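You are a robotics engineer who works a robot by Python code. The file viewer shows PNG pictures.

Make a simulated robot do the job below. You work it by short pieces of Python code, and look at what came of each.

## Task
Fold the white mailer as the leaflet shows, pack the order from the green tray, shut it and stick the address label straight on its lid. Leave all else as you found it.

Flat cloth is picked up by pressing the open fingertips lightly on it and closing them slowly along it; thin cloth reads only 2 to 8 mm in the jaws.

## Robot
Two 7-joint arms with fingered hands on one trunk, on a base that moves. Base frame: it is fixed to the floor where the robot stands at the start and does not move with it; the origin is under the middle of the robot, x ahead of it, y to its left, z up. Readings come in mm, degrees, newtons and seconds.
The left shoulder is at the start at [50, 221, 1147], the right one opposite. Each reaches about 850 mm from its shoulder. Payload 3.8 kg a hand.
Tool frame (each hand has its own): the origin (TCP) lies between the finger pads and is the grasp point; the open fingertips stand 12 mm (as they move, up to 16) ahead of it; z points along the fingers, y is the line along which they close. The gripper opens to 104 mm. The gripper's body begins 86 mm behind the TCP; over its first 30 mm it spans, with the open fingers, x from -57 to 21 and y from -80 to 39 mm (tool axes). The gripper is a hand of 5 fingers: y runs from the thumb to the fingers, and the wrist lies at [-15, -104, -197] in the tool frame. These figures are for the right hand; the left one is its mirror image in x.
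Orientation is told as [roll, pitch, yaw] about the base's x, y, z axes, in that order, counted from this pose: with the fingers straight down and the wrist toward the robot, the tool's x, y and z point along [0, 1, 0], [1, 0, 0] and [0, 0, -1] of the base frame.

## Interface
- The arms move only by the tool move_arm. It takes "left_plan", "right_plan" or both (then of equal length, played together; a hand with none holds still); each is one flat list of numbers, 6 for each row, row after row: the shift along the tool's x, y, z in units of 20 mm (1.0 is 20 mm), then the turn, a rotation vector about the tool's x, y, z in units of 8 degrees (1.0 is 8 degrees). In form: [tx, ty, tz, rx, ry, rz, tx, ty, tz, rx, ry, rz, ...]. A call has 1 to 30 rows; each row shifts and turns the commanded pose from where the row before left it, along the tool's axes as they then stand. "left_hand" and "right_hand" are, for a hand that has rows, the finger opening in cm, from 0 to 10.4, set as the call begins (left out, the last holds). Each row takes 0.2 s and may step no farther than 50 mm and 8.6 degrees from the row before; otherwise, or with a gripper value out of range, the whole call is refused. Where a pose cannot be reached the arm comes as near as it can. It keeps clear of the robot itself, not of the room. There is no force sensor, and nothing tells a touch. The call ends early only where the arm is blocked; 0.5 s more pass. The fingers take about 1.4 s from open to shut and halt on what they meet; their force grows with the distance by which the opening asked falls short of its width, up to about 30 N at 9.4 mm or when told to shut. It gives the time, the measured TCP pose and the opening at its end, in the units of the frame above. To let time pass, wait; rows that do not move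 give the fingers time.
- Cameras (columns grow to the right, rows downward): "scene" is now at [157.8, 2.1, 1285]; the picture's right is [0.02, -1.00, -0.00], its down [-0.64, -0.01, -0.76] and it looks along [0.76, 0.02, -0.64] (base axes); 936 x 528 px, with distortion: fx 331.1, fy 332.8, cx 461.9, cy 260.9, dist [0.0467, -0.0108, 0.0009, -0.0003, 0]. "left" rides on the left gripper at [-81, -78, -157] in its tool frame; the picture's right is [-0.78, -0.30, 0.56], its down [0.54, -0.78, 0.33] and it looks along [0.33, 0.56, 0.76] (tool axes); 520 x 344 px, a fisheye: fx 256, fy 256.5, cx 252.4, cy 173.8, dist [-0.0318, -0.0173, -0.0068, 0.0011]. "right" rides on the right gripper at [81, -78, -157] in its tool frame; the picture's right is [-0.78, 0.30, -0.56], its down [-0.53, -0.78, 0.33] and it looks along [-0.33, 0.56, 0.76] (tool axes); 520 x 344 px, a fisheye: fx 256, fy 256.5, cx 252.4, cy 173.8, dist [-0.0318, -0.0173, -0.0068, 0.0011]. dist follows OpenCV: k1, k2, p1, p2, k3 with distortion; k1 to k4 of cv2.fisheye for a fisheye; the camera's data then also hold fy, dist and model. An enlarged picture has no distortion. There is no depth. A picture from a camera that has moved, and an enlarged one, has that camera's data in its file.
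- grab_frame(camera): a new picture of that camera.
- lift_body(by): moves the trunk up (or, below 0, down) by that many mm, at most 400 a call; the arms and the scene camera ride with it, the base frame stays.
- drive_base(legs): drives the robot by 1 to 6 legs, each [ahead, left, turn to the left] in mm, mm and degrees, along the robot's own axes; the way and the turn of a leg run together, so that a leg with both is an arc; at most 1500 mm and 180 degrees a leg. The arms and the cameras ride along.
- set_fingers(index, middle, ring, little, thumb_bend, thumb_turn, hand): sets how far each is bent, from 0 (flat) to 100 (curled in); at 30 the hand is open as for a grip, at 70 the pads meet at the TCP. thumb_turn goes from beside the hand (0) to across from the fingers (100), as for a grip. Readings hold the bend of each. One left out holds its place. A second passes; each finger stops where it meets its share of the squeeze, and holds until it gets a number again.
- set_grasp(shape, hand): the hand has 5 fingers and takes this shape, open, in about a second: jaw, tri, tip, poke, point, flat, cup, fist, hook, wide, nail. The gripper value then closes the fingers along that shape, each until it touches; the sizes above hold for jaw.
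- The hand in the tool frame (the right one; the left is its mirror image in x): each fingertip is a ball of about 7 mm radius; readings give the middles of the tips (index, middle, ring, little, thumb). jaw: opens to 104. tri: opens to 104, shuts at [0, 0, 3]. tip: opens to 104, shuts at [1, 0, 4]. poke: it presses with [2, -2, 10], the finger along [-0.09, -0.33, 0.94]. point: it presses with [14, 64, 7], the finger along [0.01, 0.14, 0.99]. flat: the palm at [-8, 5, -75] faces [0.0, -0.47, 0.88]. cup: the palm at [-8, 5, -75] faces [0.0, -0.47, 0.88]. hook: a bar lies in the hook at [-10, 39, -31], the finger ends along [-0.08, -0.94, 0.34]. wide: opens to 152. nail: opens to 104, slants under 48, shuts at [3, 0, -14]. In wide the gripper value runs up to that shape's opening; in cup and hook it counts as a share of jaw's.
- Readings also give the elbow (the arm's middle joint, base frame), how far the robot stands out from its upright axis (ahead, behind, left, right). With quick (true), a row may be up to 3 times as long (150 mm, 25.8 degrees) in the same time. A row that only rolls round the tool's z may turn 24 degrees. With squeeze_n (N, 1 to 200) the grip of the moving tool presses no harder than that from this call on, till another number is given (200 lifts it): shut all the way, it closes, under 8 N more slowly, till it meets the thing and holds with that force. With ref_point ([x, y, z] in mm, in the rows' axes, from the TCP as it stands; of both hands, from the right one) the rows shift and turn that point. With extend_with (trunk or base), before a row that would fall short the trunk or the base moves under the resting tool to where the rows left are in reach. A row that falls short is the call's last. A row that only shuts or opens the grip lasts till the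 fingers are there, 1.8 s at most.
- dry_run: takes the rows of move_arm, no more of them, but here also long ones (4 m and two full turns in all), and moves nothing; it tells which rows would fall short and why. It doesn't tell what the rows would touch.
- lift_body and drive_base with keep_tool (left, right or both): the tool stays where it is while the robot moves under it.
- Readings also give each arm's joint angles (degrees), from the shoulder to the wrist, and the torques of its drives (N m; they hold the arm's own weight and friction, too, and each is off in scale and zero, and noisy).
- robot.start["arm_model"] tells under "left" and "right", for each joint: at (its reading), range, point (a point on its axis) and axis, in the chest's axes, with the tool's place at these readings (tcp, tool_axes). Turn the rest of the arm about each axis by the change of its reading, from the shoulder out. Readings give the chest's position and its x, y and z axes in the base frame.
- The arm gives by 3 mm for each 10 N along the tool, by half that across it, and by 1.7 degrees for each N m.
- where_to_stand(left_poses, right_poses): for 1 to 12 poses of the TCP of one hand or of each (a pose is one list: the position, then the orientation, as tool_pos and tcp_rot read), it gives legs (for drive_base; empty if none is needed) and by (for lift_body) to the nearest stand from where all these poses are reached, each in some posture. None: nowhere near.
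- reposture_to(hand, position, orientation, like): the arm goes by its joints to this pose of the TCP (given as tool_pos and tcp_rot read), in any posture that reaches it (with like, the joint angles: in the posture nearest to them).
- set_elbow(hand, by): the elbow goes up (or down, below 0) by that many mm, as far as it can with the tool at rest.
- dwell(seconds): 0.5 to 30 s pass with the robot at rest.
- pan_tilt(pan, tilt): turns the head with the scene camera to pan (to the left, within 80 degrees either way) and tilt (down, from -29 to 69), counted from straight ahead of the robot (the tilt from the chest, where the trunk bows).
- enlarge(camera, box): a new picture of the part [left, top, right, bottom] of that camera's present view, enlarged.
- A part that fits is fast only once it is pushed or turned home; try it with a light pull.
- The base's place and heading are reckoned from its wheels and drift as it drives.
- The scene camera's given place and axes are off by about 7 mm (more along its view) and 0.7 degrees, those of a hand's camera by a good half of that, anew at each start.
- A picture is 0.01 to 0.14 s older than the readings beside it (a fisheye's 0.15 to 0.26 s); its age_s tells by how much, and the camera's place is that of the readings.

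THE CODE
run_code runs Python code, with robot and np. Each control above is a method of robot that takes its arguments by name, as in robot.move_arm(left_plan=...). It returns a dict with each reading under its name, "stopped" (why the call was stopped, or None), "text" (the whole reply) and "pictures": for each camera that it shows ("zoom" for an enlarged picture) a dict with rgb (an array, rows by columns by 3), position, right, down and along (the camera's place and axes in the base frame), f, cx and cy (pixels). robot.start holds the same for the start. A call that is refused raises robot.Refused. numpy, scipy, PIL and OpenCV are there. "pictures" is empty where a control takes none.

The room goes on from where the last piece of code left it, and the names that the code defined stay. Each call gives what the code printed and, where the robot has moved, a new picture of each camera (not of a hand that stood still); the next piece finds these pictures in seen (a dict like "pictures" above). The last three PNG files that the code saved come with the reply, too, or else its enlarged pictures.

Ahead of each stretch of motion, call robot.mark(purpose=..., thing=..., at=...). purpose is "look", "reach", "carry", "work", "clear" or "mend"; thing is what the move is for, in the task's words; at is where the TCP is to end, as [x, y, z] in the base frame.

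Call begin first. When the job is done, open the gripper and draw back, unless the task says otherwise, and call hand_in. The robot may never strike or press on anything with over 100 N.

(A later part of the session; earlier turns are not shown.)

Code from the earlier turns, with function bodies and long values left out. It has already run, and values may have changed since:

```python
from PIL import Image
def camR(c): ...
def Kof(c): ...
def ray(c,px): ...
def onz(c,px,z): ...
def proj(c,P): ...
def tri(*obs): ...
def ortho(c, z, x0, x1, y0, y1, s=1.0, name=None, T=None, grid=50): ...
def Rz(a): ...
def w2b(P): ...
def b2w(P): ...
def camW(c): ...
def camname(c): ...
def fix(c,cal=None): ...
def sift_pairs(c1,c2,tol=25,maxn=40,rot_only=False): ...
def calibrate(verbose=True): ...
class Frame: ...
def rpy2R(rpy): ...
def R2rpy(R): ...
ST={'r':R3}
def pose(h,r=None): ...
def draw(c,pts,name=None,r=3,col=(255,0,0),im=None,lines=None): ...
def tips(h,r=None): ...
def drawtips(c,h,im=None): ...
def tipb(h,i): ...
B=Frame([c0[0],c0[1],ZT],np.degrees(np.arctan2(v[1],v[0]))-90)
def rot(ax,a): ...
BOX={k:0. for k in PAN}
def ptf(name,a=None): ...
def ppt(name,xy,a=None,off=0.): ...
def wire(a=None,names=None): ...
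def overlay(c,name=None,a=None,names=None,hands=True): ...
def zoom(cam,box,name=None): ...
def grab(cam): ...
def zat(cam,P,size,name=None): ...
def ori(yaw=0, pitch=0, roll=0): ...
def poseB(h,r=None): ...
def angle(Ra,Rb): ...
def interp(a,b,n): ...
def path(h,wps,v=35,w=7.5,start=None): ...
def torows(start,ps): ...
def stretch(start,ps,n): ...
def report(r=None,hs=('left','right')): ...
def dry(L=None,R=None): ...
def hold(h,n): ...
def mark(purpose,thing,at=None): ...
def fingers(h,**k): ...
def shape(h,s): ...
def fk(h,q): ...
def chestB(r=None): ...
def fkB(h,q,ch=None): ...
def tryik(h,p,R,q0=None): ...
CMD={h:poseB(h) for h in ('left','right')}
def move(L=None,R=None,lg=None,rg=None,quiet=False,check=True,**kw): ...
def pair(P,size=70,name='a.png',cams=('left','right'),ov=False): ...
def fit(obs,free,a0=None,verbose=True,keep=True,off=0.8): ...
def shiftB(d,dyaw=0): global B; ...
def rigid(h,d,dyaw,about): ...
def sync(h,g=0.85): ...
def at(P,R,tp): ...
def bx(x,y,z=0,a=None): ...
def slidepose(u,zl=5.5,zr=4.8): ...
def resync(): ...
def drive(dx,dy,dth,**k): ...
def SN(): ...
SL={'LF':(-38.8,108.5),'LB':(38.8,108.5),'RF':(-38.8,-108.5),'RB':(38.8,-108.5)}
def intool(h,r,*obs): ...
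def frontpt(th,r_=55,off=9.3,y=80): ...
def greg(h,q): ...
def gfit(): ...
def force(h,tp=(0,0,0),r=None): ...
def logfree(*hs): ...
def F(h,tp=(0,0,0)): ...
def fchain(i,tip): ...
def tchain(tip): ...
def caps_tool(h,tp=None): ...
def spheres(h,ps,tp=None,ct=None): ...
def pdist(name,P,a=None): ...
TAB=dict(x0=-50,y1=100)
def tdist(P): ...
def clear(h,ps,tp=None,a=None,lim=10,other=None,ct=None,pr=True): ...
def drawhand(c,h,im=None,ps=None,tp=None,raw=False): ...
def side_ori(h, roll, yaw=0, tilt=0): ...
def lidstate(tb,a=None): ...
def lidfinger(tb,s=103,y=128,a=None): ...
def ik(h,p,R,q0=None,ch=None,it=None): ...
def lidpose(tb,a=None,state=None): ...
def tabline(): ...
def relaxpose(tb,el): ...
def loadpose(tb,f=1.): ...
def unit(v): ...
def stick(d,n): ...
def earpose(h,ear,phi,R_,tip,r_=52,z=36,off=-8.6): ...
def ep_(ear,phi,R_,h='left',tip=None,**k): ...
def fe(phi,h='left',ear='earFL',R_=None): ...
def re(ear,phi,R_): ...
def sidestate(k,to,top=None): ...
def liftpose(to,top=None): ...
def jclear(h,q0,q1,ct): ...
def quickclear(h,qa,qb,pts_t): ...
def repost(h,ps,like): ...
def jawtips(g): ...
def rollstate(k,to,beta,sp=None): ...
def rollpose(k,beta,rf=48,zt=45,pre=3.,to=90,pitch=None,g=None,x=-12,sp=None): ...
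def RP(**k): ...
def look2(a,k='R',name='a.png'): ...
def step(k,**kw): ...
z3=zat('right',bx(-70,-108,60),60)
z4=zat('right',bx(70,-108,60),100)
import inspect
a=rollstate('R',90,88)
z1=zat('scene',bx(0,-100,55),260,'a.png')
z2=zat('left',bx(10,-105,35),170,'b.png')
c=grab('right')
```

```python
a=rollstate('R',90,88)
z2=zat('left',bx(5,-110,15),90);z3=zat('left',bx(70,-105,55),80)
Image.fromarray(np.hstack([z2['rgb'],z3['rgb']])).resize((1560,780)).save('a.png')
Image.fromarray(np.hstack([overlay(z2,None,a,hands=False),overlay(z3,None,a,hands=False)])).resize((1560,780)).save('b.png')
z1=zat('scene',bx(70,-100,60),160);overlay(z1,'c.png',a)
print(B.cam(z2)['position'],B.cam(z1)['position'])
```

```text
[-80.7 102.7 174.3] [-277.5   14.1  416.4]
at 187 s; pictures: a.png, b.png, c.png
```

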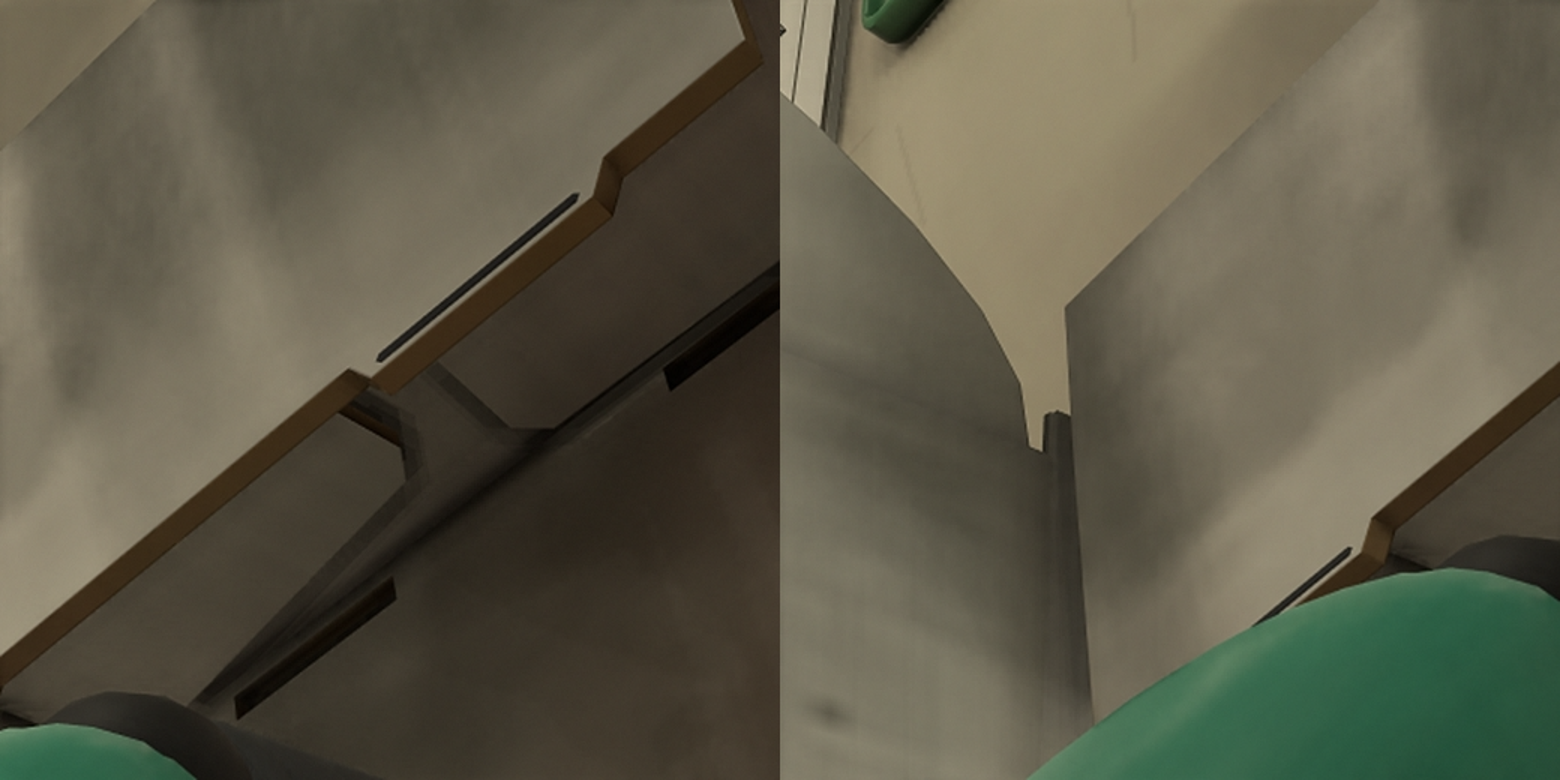

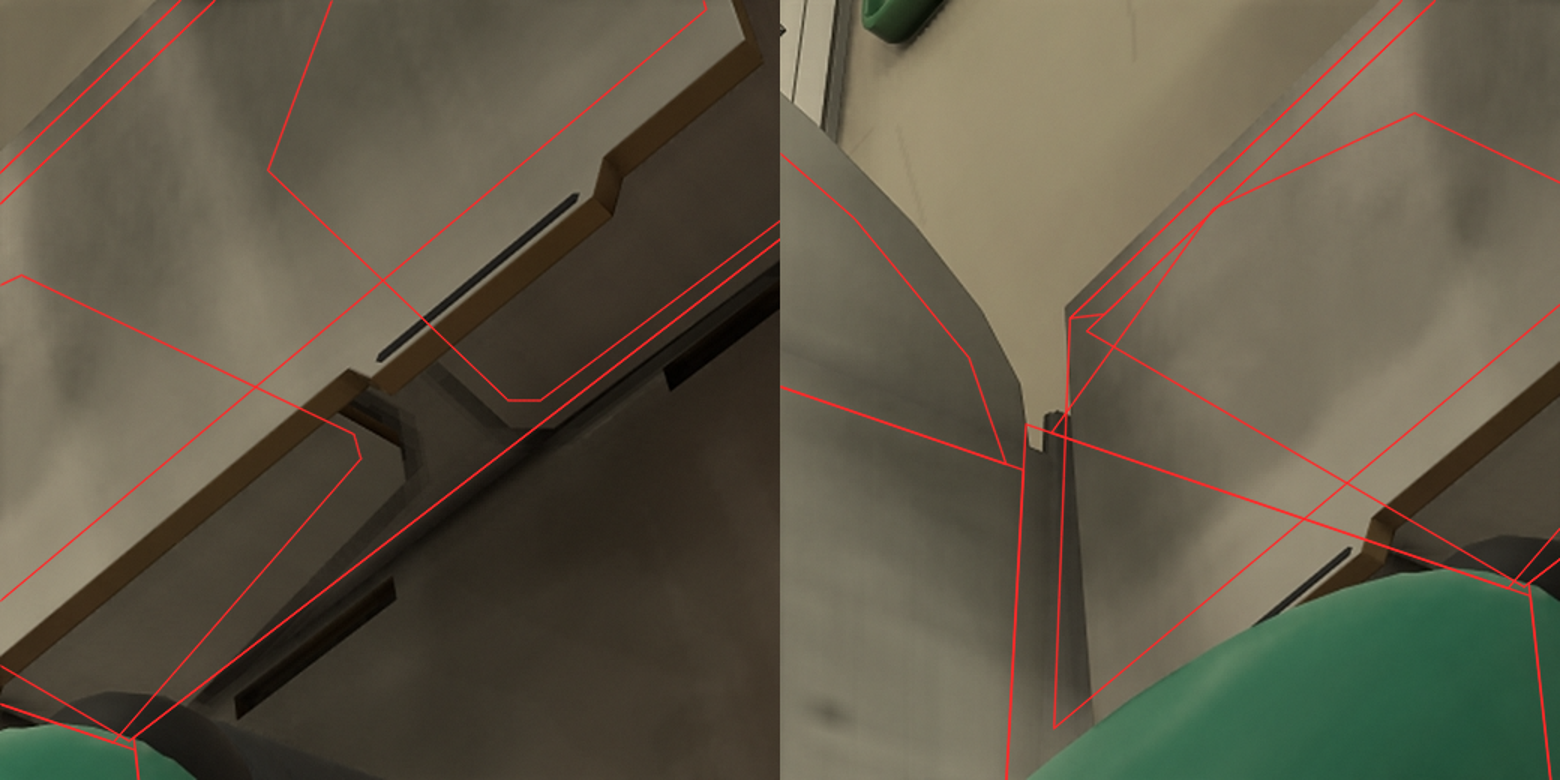

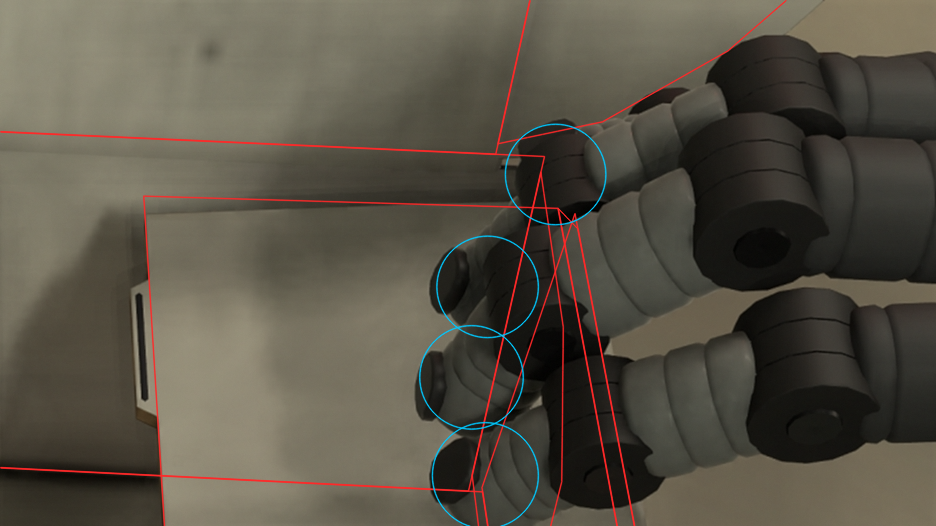

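```python
print(SL,TAB)
z4=zat('left',bx(5,-108,10),45);z5=zat('left',bx(-55,-108,15),70)
Image.fromarray(np.hstack([z4['rgb'],z5['rgb']])).resize((1560,780)).save('a.png')
z6=zat('scene',bx(-60,-108,55),110,'b.png')
z7=zat('right',bx(-72,-112,55),70,'c.png')
```

```text
{'LF': (-38.8, 108.5), 'LB': (38.8, 108.5), 'RF': (-38.8, -108.5), 'RB': (38.8, -108.5)} {'x0': -44, 'y1': 105}
at 187 s; pictures: a.png, b.png, c.png
```

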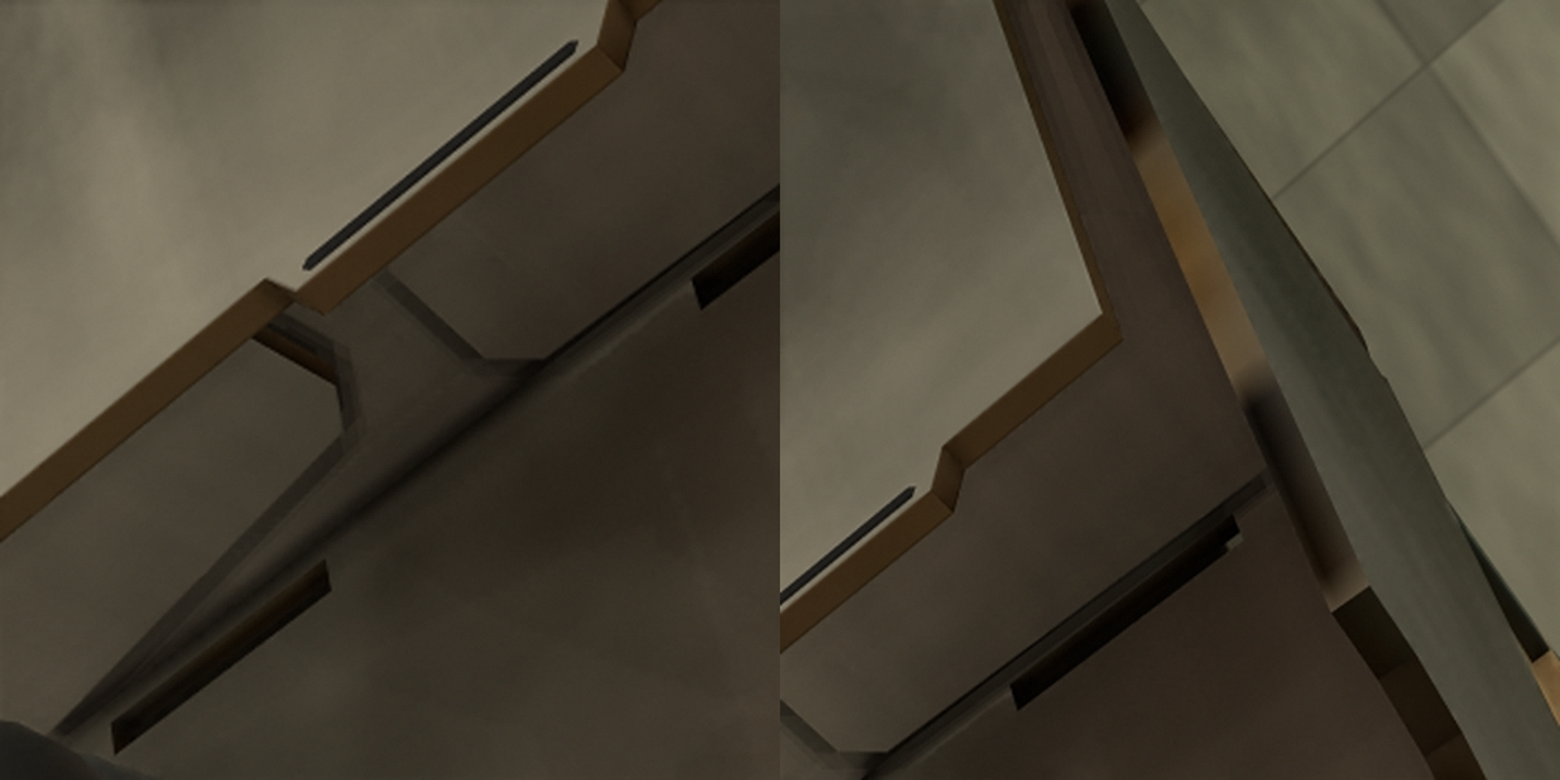

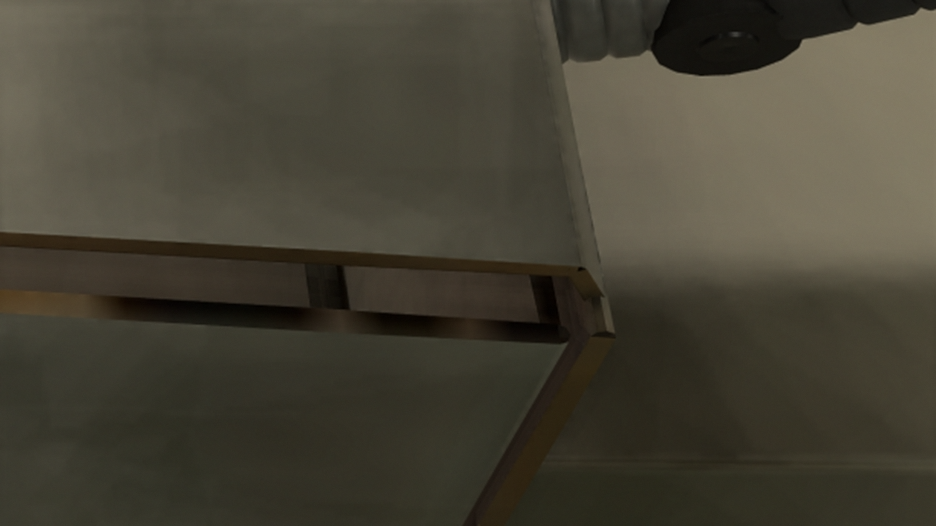

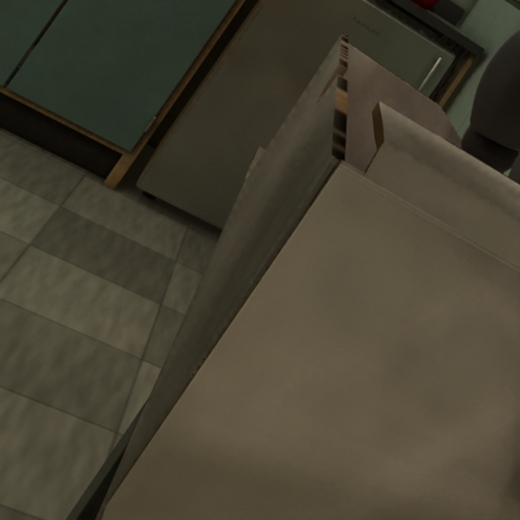

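```python
c4=B.cam(z4);c5=B.cam(z5)
def tobox(P): return (np.array(P)-np.array([BOX['x'],BOX['y'],0]))@Rz(BOX['yaw'])
for c,px in [(c4,(113,722)),(c4,(116,753)),(c4,(324,561)),(c4,(330,589)),(c4,(692,279)),(c4,(700,309)),(c5,(232,683)),(c5,(238,711)),(c5,(455,515)),(c5,(459,540))]:
    print(tobox(onz(c,np.array(px)/1.5,2)))
def ony(c,px,y):
    o=tobox(c['position']);d=ray(c,np.array(px)/1.5)@Rz(BOX['yaw']);return o+d*(y-o[1])/d[1]
for y in (-108,-106,-104,-100):
    print(y,[ony(c4,p,y) for p in [(343,430),(338,385),(60,730),(545,360),(487,360)]])
```

```text
[  52.3 -106.6    2. ]
[  52.5 -102.3    2. ]
[  22.5 -106.6    2. ]
[  22.5 -102.6    2. ]
[ -24.4 -106.8    2. ]
[ -24.2 -102.7    2. ]
[ -24.7 -107.     2. ]
[ -24.3 -102.5    2. ]
[ -55.1 -106.8    2. ]
[ -54.4 -103.1    2. ]
-108 [array([  10.7, -108. ,   11.8]), array([   7.4, -108. ,   16.1]), array([  57.7, -108. ,    4.2]), array([  -8.3, -108. ,    4. ]), array([  -4.4, -108. ,    8. ])]
-106 [array([   9.7, -106. ,   13.3]), array([   6.4, -106. ,   17.5]), array([  56.3, -106. ,    5.7]), array([  -9.1, -106. ,    5.5]), array([  -5.2, -106. ,    9.5])]
-104 [array([   8.8, -104. ,   14.7]), array([   5.5, -104. ,   19. ]), array([  55. , -104. ,    7.2]), array([  -9.9, -104. ,    7. ]), array([  -6., -104.,   11.])]
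-100 [array([   6.9, -100. ,   17.7]), array([   3.7, -100. ,   21.8]), array([  52.2, -100. ,   10.3]), array([ -11.4, -100. ,   10.1]), array([  -7.7, -100. ,   14. ])]
at 187 s; pictures: none, as the robot has not moved
```

```python
BOX['back']=80.4;BOX['earBR']=93.5;BOX['front']=89
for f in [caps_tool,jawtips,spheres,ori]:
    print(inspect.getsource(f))
for kw in [dict(beta=90,zt=44),dict(beta=114,zt=42),dict(beta=134,zt=38),dict(beta=152,zt=33,rf=46),dict(beta=167,zt=28,rf=45),dict(beta=180,zt=25,rf=44)]:
    ps,g,a,pt=rollpose('R',**kw);print(kw,'g %.0f pitch %.0f'%(g,pt),ps[0]);clear('right',ps,jawtips(g),a,lim=8)
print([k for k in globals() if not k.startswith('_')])
```

```text
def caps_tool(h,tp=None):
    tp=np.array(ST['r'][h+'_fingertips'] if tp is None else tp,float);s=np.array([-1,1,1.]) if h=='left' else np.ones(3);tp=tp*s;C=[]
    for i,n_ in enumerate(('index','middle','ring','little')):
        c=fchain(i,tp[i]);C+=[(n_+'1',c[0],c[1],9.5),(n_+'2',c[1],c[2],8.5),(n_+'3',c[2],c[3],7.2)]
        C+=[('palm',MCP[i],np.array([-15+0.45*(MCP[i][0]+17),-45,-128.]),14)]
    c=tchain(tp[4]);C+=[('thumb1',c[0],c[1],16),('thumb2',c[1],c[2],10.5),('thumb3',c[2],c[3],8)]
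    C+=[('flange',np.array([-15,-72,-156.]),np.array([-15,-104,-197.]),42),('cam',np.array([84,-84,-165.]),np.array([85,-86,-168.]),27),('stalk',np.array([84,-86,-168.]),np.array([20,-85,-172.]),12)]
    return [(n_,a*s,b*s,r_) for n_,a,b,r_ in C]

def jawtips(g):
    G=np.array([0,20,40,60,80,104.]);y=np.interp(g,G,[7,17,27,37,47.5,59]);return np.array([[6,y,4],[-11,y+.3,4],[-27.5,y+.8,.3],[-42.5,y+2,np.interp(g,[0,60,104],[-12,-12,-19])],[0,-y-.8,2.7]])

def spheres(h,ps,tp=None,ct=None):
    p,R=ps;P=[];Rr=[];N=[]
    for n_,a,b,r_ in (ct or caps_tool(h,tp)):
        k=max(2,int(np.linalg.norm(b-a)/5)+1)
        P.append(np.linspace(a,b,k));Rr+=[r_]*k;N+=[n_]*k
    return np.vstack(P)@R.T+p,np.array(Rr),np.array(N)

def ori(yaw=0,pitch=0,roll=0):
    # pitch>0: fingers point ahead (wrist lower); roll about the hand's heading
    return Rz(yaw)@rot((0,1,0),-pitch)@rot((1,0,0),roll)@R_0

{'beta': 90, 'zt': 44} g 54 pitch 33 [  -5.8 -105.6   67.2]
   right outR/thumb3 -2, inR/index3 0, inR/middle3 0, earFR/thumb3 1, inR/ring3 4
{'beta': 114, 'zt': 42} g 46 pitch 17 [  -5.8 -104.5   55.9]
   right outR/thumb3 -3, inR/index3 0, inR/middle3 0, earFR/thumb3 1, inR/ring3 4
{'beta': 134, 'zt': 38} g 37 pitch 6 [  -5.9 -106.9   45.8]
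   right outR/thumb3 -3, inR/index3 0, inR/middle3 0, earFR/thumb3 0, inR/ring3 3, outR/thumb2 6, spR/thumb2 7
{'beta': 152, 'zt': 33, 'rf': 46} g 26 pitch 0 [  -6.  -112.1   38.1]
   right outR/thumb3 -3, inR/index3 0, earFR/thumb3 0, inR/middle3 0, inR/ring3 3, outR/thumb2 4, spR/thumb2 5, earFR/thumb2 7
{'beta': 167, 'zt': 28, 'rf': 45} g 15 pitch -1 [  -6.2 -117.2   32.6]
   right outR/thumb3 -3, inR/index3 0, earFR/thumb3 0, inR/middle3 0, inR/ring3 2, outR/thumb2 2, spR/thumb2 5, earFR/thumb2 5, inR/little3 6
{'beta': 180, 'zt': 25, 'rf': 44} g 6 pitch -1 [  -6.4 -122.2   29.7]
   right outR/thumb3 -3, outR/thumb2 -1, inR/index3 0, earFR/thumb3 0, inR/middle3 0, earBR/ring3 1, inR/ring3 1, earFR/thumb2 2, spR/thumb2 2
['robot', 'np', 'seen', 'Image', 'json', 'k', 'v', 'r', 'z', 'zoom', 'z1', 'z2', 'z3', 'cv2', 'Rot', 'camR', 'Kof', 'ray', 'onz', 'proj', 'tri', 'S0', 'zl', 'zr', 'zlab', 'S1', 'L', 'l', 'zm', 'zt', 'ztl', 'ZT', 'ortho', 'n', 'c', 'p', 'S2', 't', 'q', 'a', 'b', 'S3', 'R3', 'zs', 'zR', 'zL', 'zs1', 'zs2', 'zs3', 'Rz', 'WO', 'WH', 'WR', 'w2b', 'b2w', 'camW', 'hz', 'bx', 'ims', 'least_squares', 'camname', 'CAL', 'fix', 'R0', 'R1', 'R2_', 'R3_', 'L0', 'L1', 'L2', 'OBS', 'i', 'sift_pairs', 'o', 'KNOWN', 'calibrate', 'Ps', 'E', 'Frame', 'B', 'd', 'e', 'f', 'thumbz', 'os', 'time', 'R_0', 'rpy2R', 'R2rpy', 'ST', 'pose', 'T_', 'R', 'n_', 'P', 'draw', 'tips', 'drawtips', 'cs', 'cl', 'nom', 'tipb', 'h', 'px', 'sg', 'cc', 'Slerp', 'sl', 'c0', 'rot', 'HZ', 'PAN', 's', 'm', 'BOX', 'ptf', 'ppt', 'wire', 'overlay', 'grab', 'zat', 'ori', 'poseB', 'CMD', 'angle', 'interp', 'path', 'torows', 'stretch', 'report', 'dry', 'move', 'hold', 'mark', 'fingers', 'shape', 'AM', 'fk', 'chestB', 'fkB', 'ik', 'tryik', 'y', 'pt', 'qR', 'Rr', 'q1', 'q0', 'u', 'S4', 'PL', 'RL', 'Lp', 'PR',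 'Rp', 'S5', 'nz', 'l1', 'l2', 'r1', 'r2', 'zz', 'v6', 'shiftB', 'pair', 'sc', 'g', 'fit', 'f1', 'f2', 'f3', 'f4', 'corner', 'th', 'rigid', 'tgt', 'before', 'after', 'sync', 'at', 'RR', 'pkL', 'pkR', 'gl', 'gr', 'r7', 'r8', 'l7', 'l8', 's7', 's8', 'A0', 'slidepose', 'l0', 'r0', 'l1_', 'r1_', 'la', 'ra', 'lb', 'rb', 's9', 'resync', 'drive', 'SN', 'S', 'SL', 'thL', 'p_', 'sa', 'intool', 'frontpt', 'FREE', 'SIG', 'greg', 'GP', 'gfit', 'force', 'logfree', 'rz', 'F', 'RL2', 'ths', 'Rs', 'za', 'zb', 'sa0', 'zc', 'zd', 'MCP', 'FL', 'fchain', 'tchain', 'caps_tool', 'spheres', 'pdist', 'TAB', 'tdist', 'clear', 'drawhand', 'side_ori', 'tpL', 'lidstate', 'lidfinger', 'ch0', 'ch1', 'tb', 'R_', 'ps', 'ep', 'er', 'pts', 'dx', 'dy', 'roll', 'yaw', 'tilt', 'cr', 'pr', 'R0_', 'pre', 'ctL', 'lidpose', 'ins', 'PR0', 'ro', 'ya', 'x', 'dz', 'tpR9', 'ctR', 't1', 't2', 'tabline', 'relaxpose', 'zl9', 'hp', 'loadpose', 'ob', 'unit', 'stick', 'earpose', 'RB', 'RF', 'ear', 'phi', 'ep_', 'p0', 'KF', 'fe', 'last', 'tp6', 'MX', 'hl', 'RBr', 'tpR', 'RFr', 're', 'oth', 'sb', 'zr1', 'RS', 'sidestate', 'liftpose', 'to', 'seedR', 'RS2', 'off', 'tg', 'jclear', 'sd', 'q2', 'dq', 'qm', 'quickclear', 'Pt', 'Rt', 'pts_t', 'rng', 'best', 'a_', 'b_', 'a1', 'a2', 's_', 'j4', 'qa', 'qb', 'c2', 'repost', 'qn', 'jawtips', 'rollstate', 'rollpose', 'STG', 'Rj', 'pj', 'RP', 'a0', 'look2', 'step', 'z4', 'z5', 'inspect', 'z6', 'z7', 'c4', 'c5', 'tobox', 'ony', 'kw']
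at 187 s; pictures: none, as the robot has not moved
```

```python
mark('work','mailer right inner side panel',rollpose('R',beta=112,zt=42)[0][0])
ps1=rollpose('R',beta=90,zt=44);ps2=rollpose('R',beta=112,zt=42)
move(R=path('right',[ps1[0],ps2[0]],v=10,w=7),rg=ps2[1]/10,quiet=True)
print(ST['r']['right_finger_gap'],poseB('right')[0]-CMD['right'][0],force('right'),force('left'))
a=ps2[2]
```

```text
40.5 [-0.7  1.4 -0.7] [-0.3  2.3 -2.1] [  0.8  -2.9 -22.5]
at 189 s; pictures: scene, right
```

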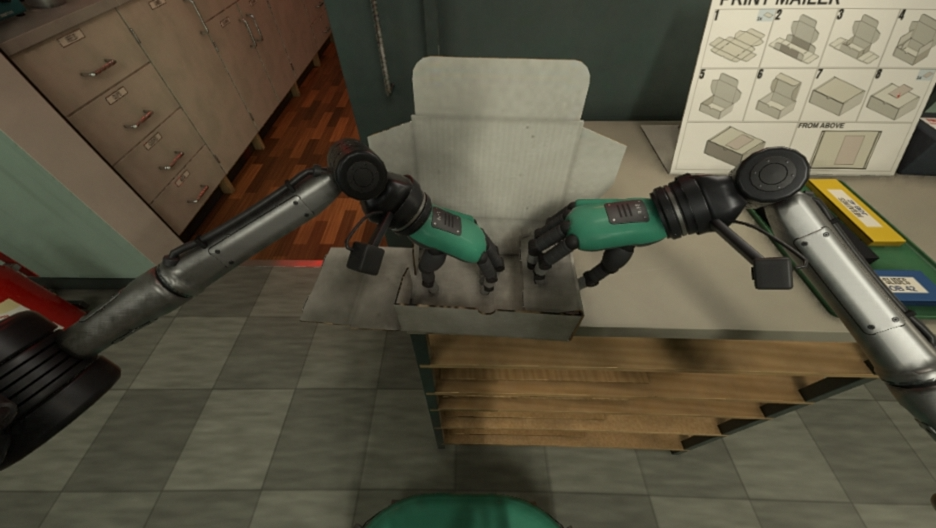

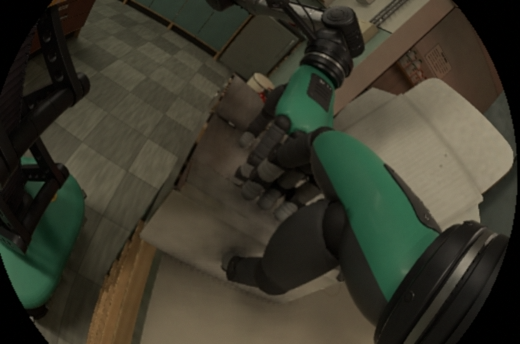

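```python
def look3(a,k='R'):
    s=1 if k=='L' else -1;oc='left' if k=='R' else 'right';hc='right' if k=='R' else 'left'
    zA=zat(oc,bx(20,s*100,35),150);zB=zat(hc,bx(-45,s*110,60),90);zC=zat('scene',bx(0,s*100,55),280)
    Image.fromarray(np.hstack([zA['rgb'],zB['rgb']])).resize((1560,780)).save('a.png');overlay(zC,'b.png',a);return zA,zB,zC
zA,zB,zC=look3(a)
print(ST['r']['right_fingertips'])
```

```text
[[5.9, 25.1, 4.1], [-10.7, 25.4, 2.6], [-26.6, 21.8, -0.3], [-42.5, 23.3, -11.7], [-0.1, -30.9, 3.3]]
at 189 s; pictures: a.png, b.png
```

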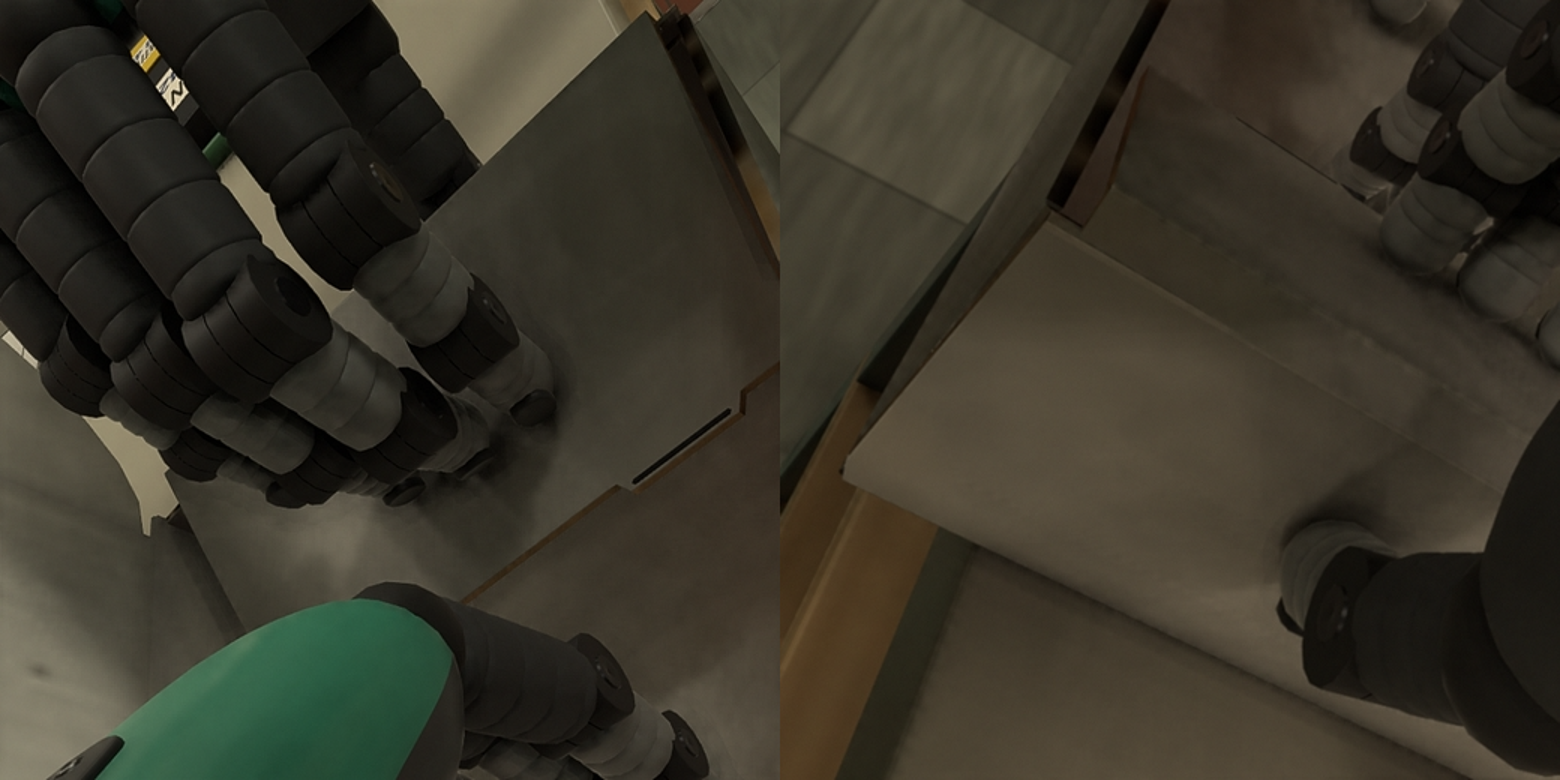

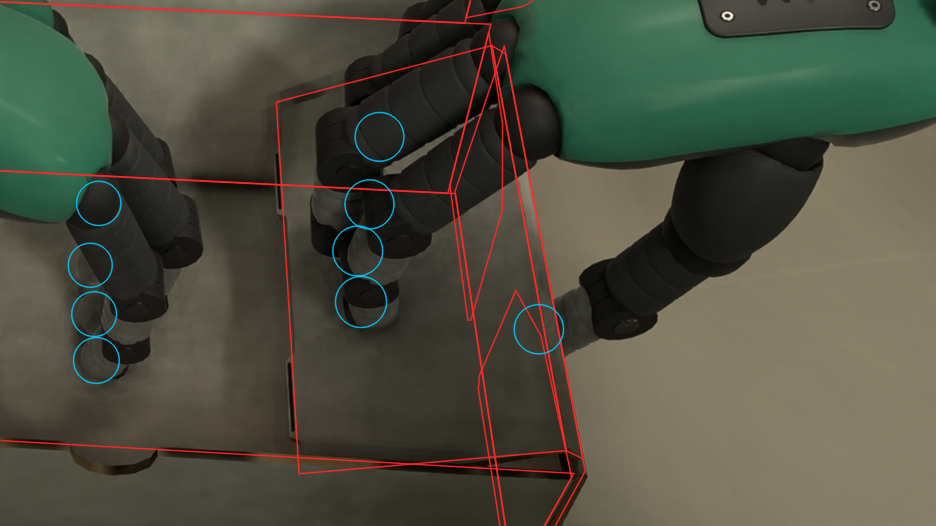

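```python
mark('work','mailer right inner side panel',rollpose('R',beta=130,zt=39)[0][0])
a=step('R',beta=130,zt=39)
print(ST['r']['right_fingertips'],force('left'))
```

```text
130 g 39 gap 34.8 err [-2.1  1.9 -0.6] F [ 0.1  0.5 -3. ]
[[6.0, 21.9, 4.2], [-11.0, 21.9, 3.7], [-27.1, 20.4, -0.2], [-42.8, 18.7, -12.3], [0.1, -29.8, 2.7]] [  0.9  -3.4 -22.6]
at 190 s; pictures: scene, right
```

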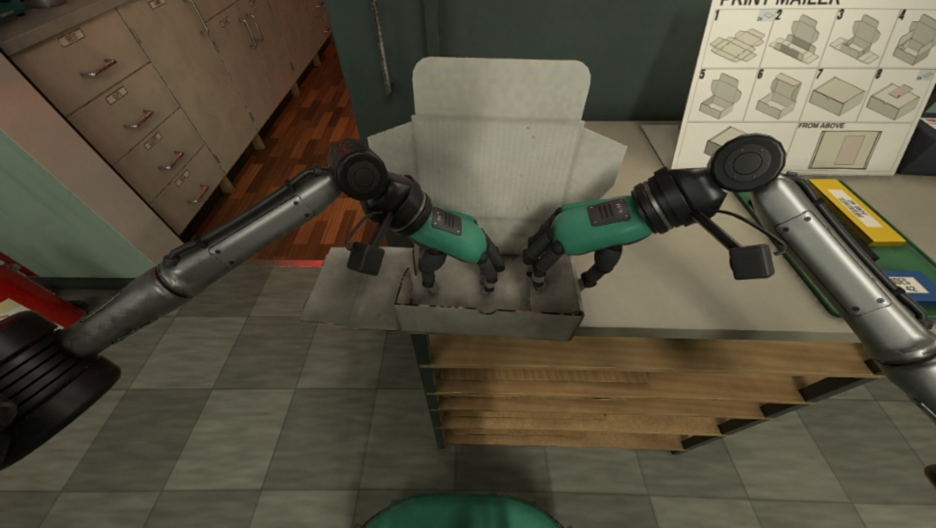

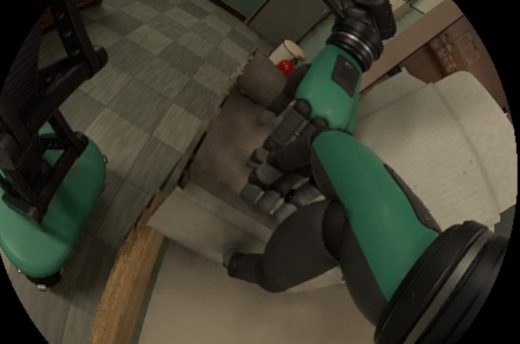

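```python
zA,zB,zC=look3(a)
```

```text
at 190 s; pictures: a.png, b.png
```

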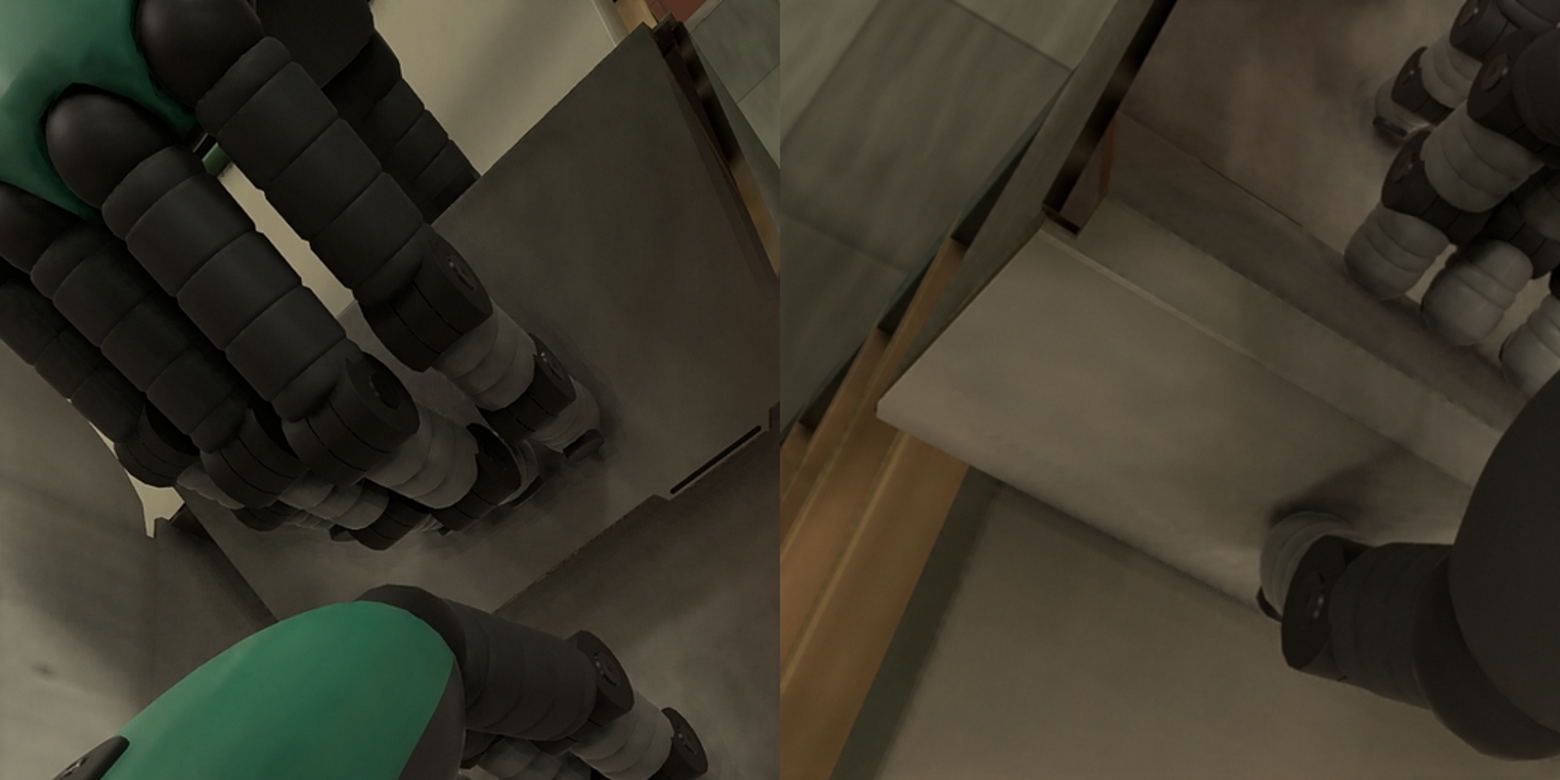

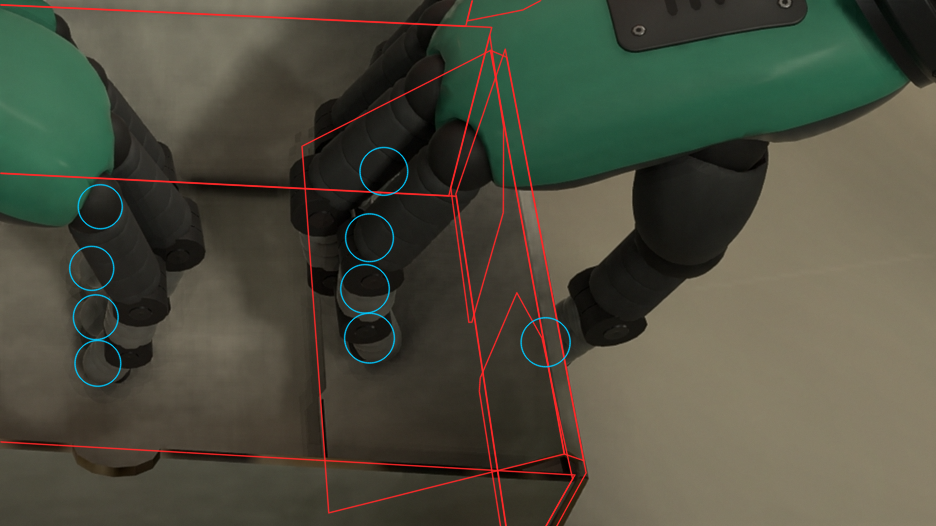

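```python
mark('work','mailer right inner side panel',rollpose('R',beta=146,zt=35,rf=47)[0][0])
a=step('R',beta=146,zt=35,rf=47)
print(ST['r']['right_fingertips'],force('left'))
```

```text
146 g 30 gap 31.2 err [-1.1  2.4  4.7] F [-0.5 -4.  -9.9]
[[6.8, 20.2, 3.5], [-10.6, 20.4, 3.4], [-27.4, 19.4, 0.2], [-42.8, 18.2, -12.2], [-0.6, -25.8, 2.7]] [  0.8  -1.7 -22.5]
at 190 s; pictures: scene, right
```

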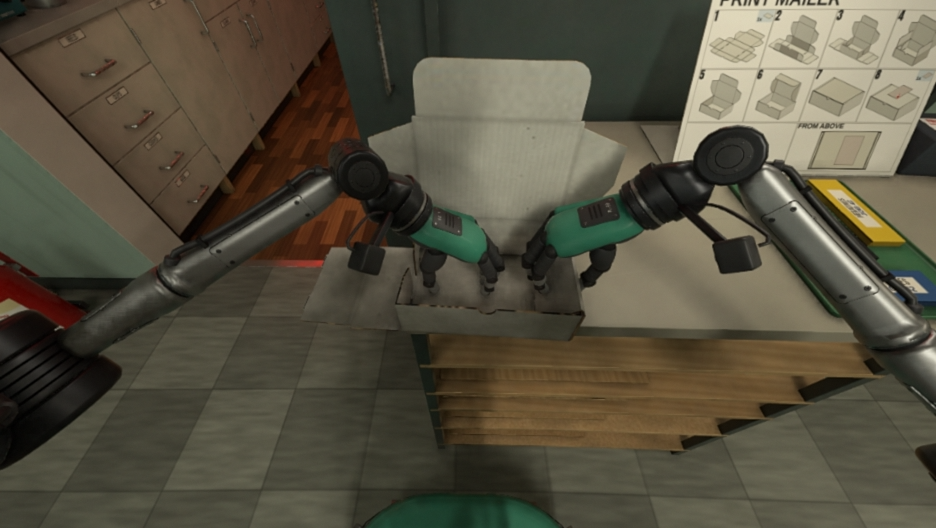

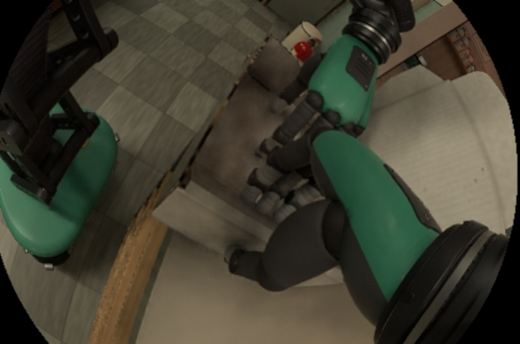

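```python
zA,zB,zC=look3(a)
```

```text
at 190 s; pictures: a.png, b.png
```

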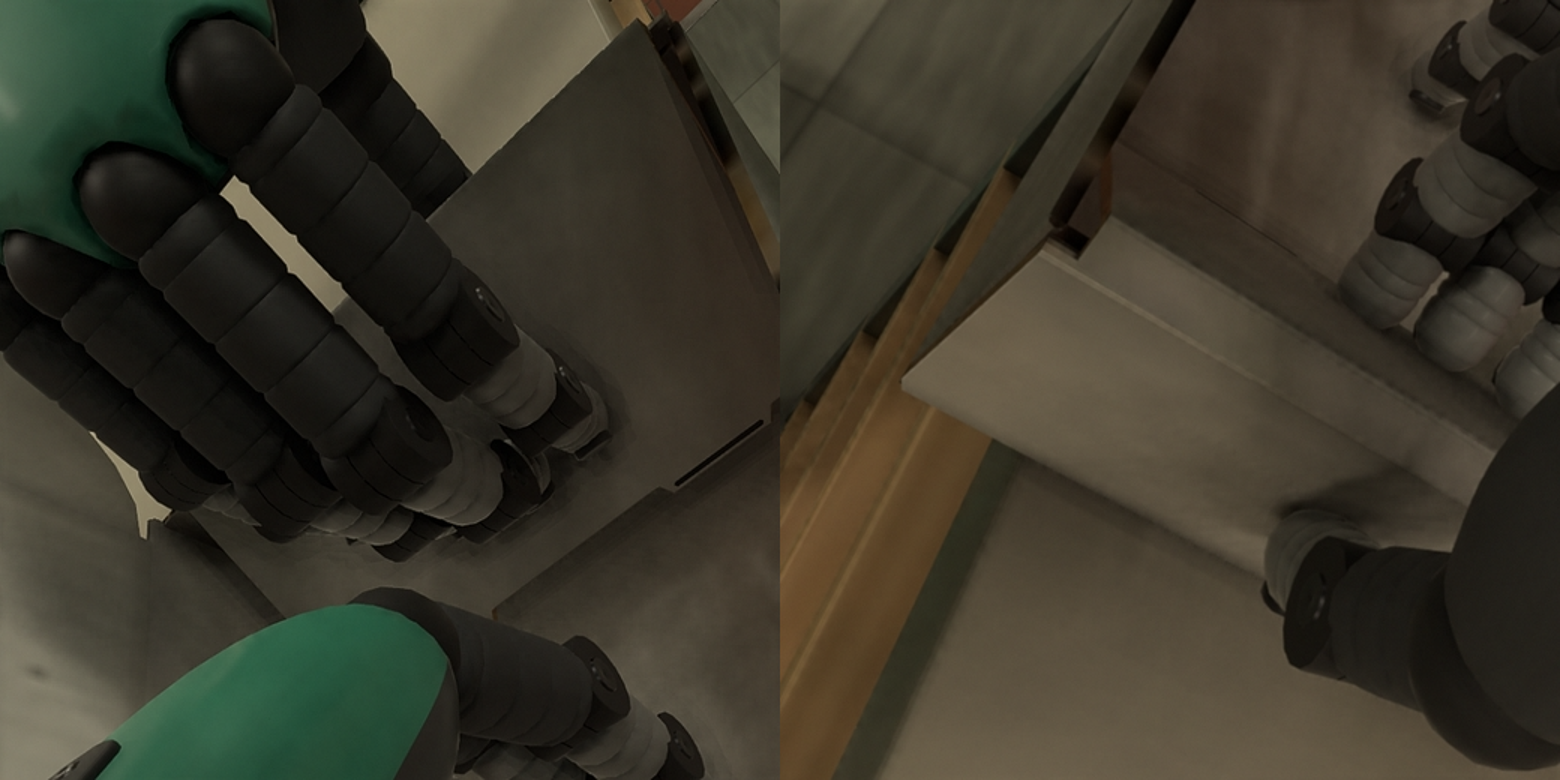

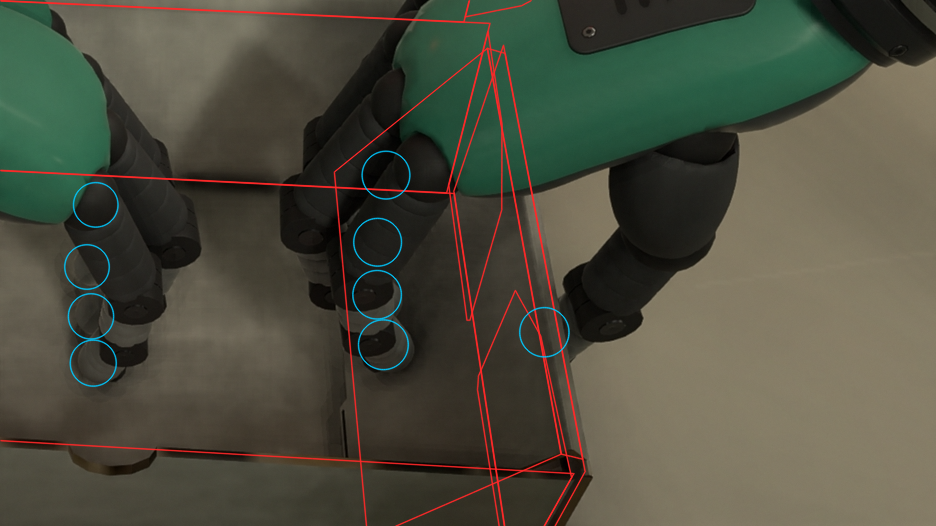

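```python
P0=bx(-71,-110,70)
q1=zat('right',P0,36);q2=zat('left',P0,36);q3=zat('scene',P0,50)
Image.fromarray(np.hstack([q1['rgb'],q2['rgb']])).resize((1560,780)).save('a.png');Image.fromarray(q3['rgb']).save('b.png')
q4=zat('left',bx(72,-110,68),50,'c.png')
for q in (q1,q2,q3):print(tobox(B.cam(q)['position']),q['rgb'].shape,q['f'])
```

```text
[ -88.5 -172.7  196.4] (520, 520, 3) 1827.9
[-92.8 111.5 174.2] (520, 520, 3) 1939.9
[-288.7   17.8  416.7] (526, 936, 3) 5342.9
at 190 s; pictures: a.png, b.png, c.png
```

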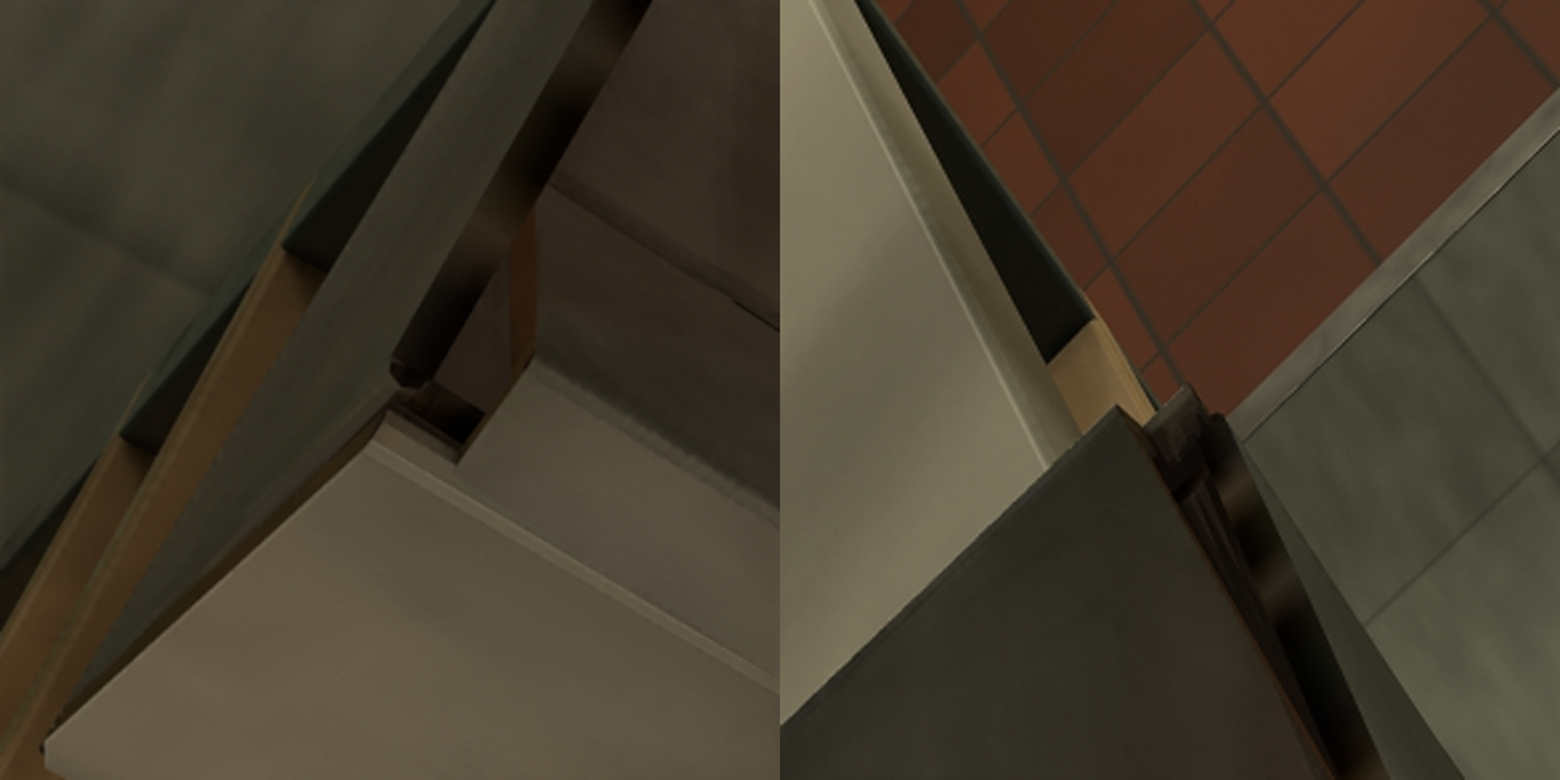

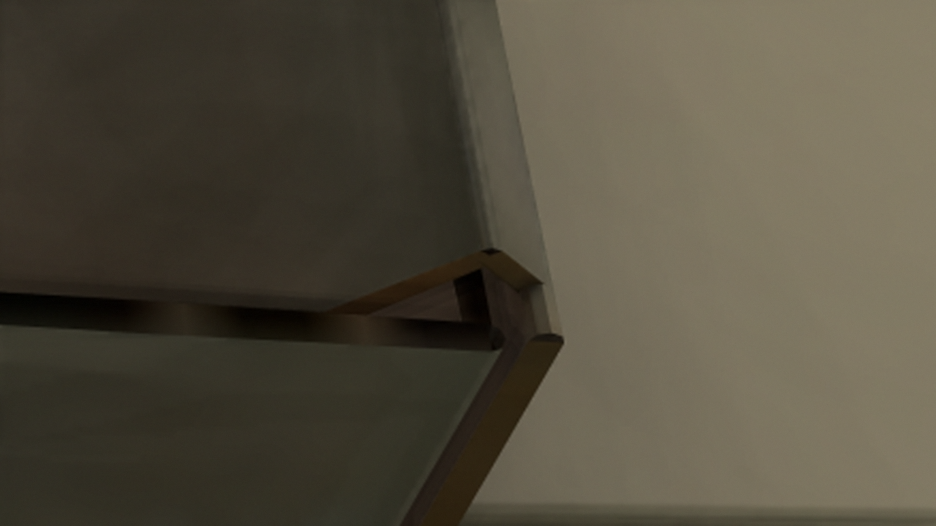

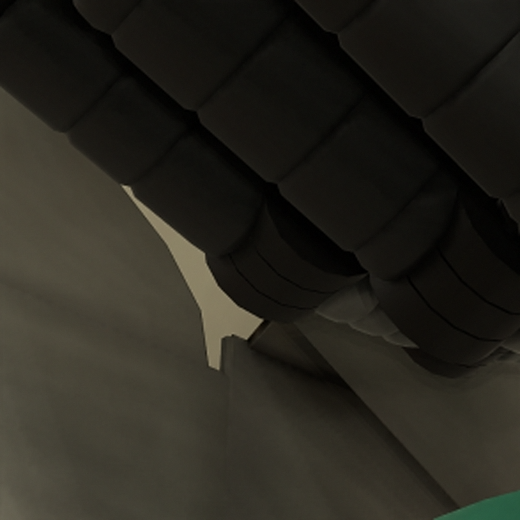

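```python
def onx(c,px,x):
    c=B.cam(c);o=tobox(c['position']);d=ray(c,np.array(px))@Rz(BOX['yaw']);return o+d*(x-o[0])/d[0]
A=[onx(q3,p,-71) for p in [(541,283),(498,250),(483,250)]]+[onx(q3,(330,312),-70)]
print(np.array(A));d=A[1]-A[0];print('spine',np.degrees(np.arctan2(d[1],d[2])),np.linalg.norm(d));d=A[3]-A[2];print('panel',np.degrees(np.arctan2(d[1],d[2])))
A=[onx(q3,p,-74.5) for p in [(563,343),(460,523)]];d=A[0]-A[1];print(A,'wall',np.degrees(np.arctan2(d[1],d[2])))
A=[onx(z6,p,-71) for p in [(603,297),(585,270),(578,268)]]+[onx(z6,(0,232),-68)];print(np.array(A));d=A[1]-A[0];print('rest spine',np.degrees(np.arctan2(d[1],d[2])),np.linalg.norm(d));d=A[3]-A[2];print('rest panel',np.degrees(np.arctan2(d[1],d[2])))
```

```text
[[ -71.  -115.5   69.2]
 [ -71.  -111.1   73.5]
 [ -71.  -110.    73.3]
 [ -70.  -101.8   61.8]]
spine 45.71708871283237 6.0676888438881775
panel 144.58178776299243
[array([ -74.5, -117.2,   66.6]), array([ -74.5, -117.1,   38.8])] wall -0.302269894695134
[[ -71.  -116.2   68.9]
 [ -71.  -112.9   74. ]
 [ -71.  -112.1   74.3]
 [ -68.   -53.3   70.2]]
rest spine 32.846200384387274 6.014321125642141
rest panel 93.97755013344324
at 190 s; pictures: none, as the robot has not moved
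```

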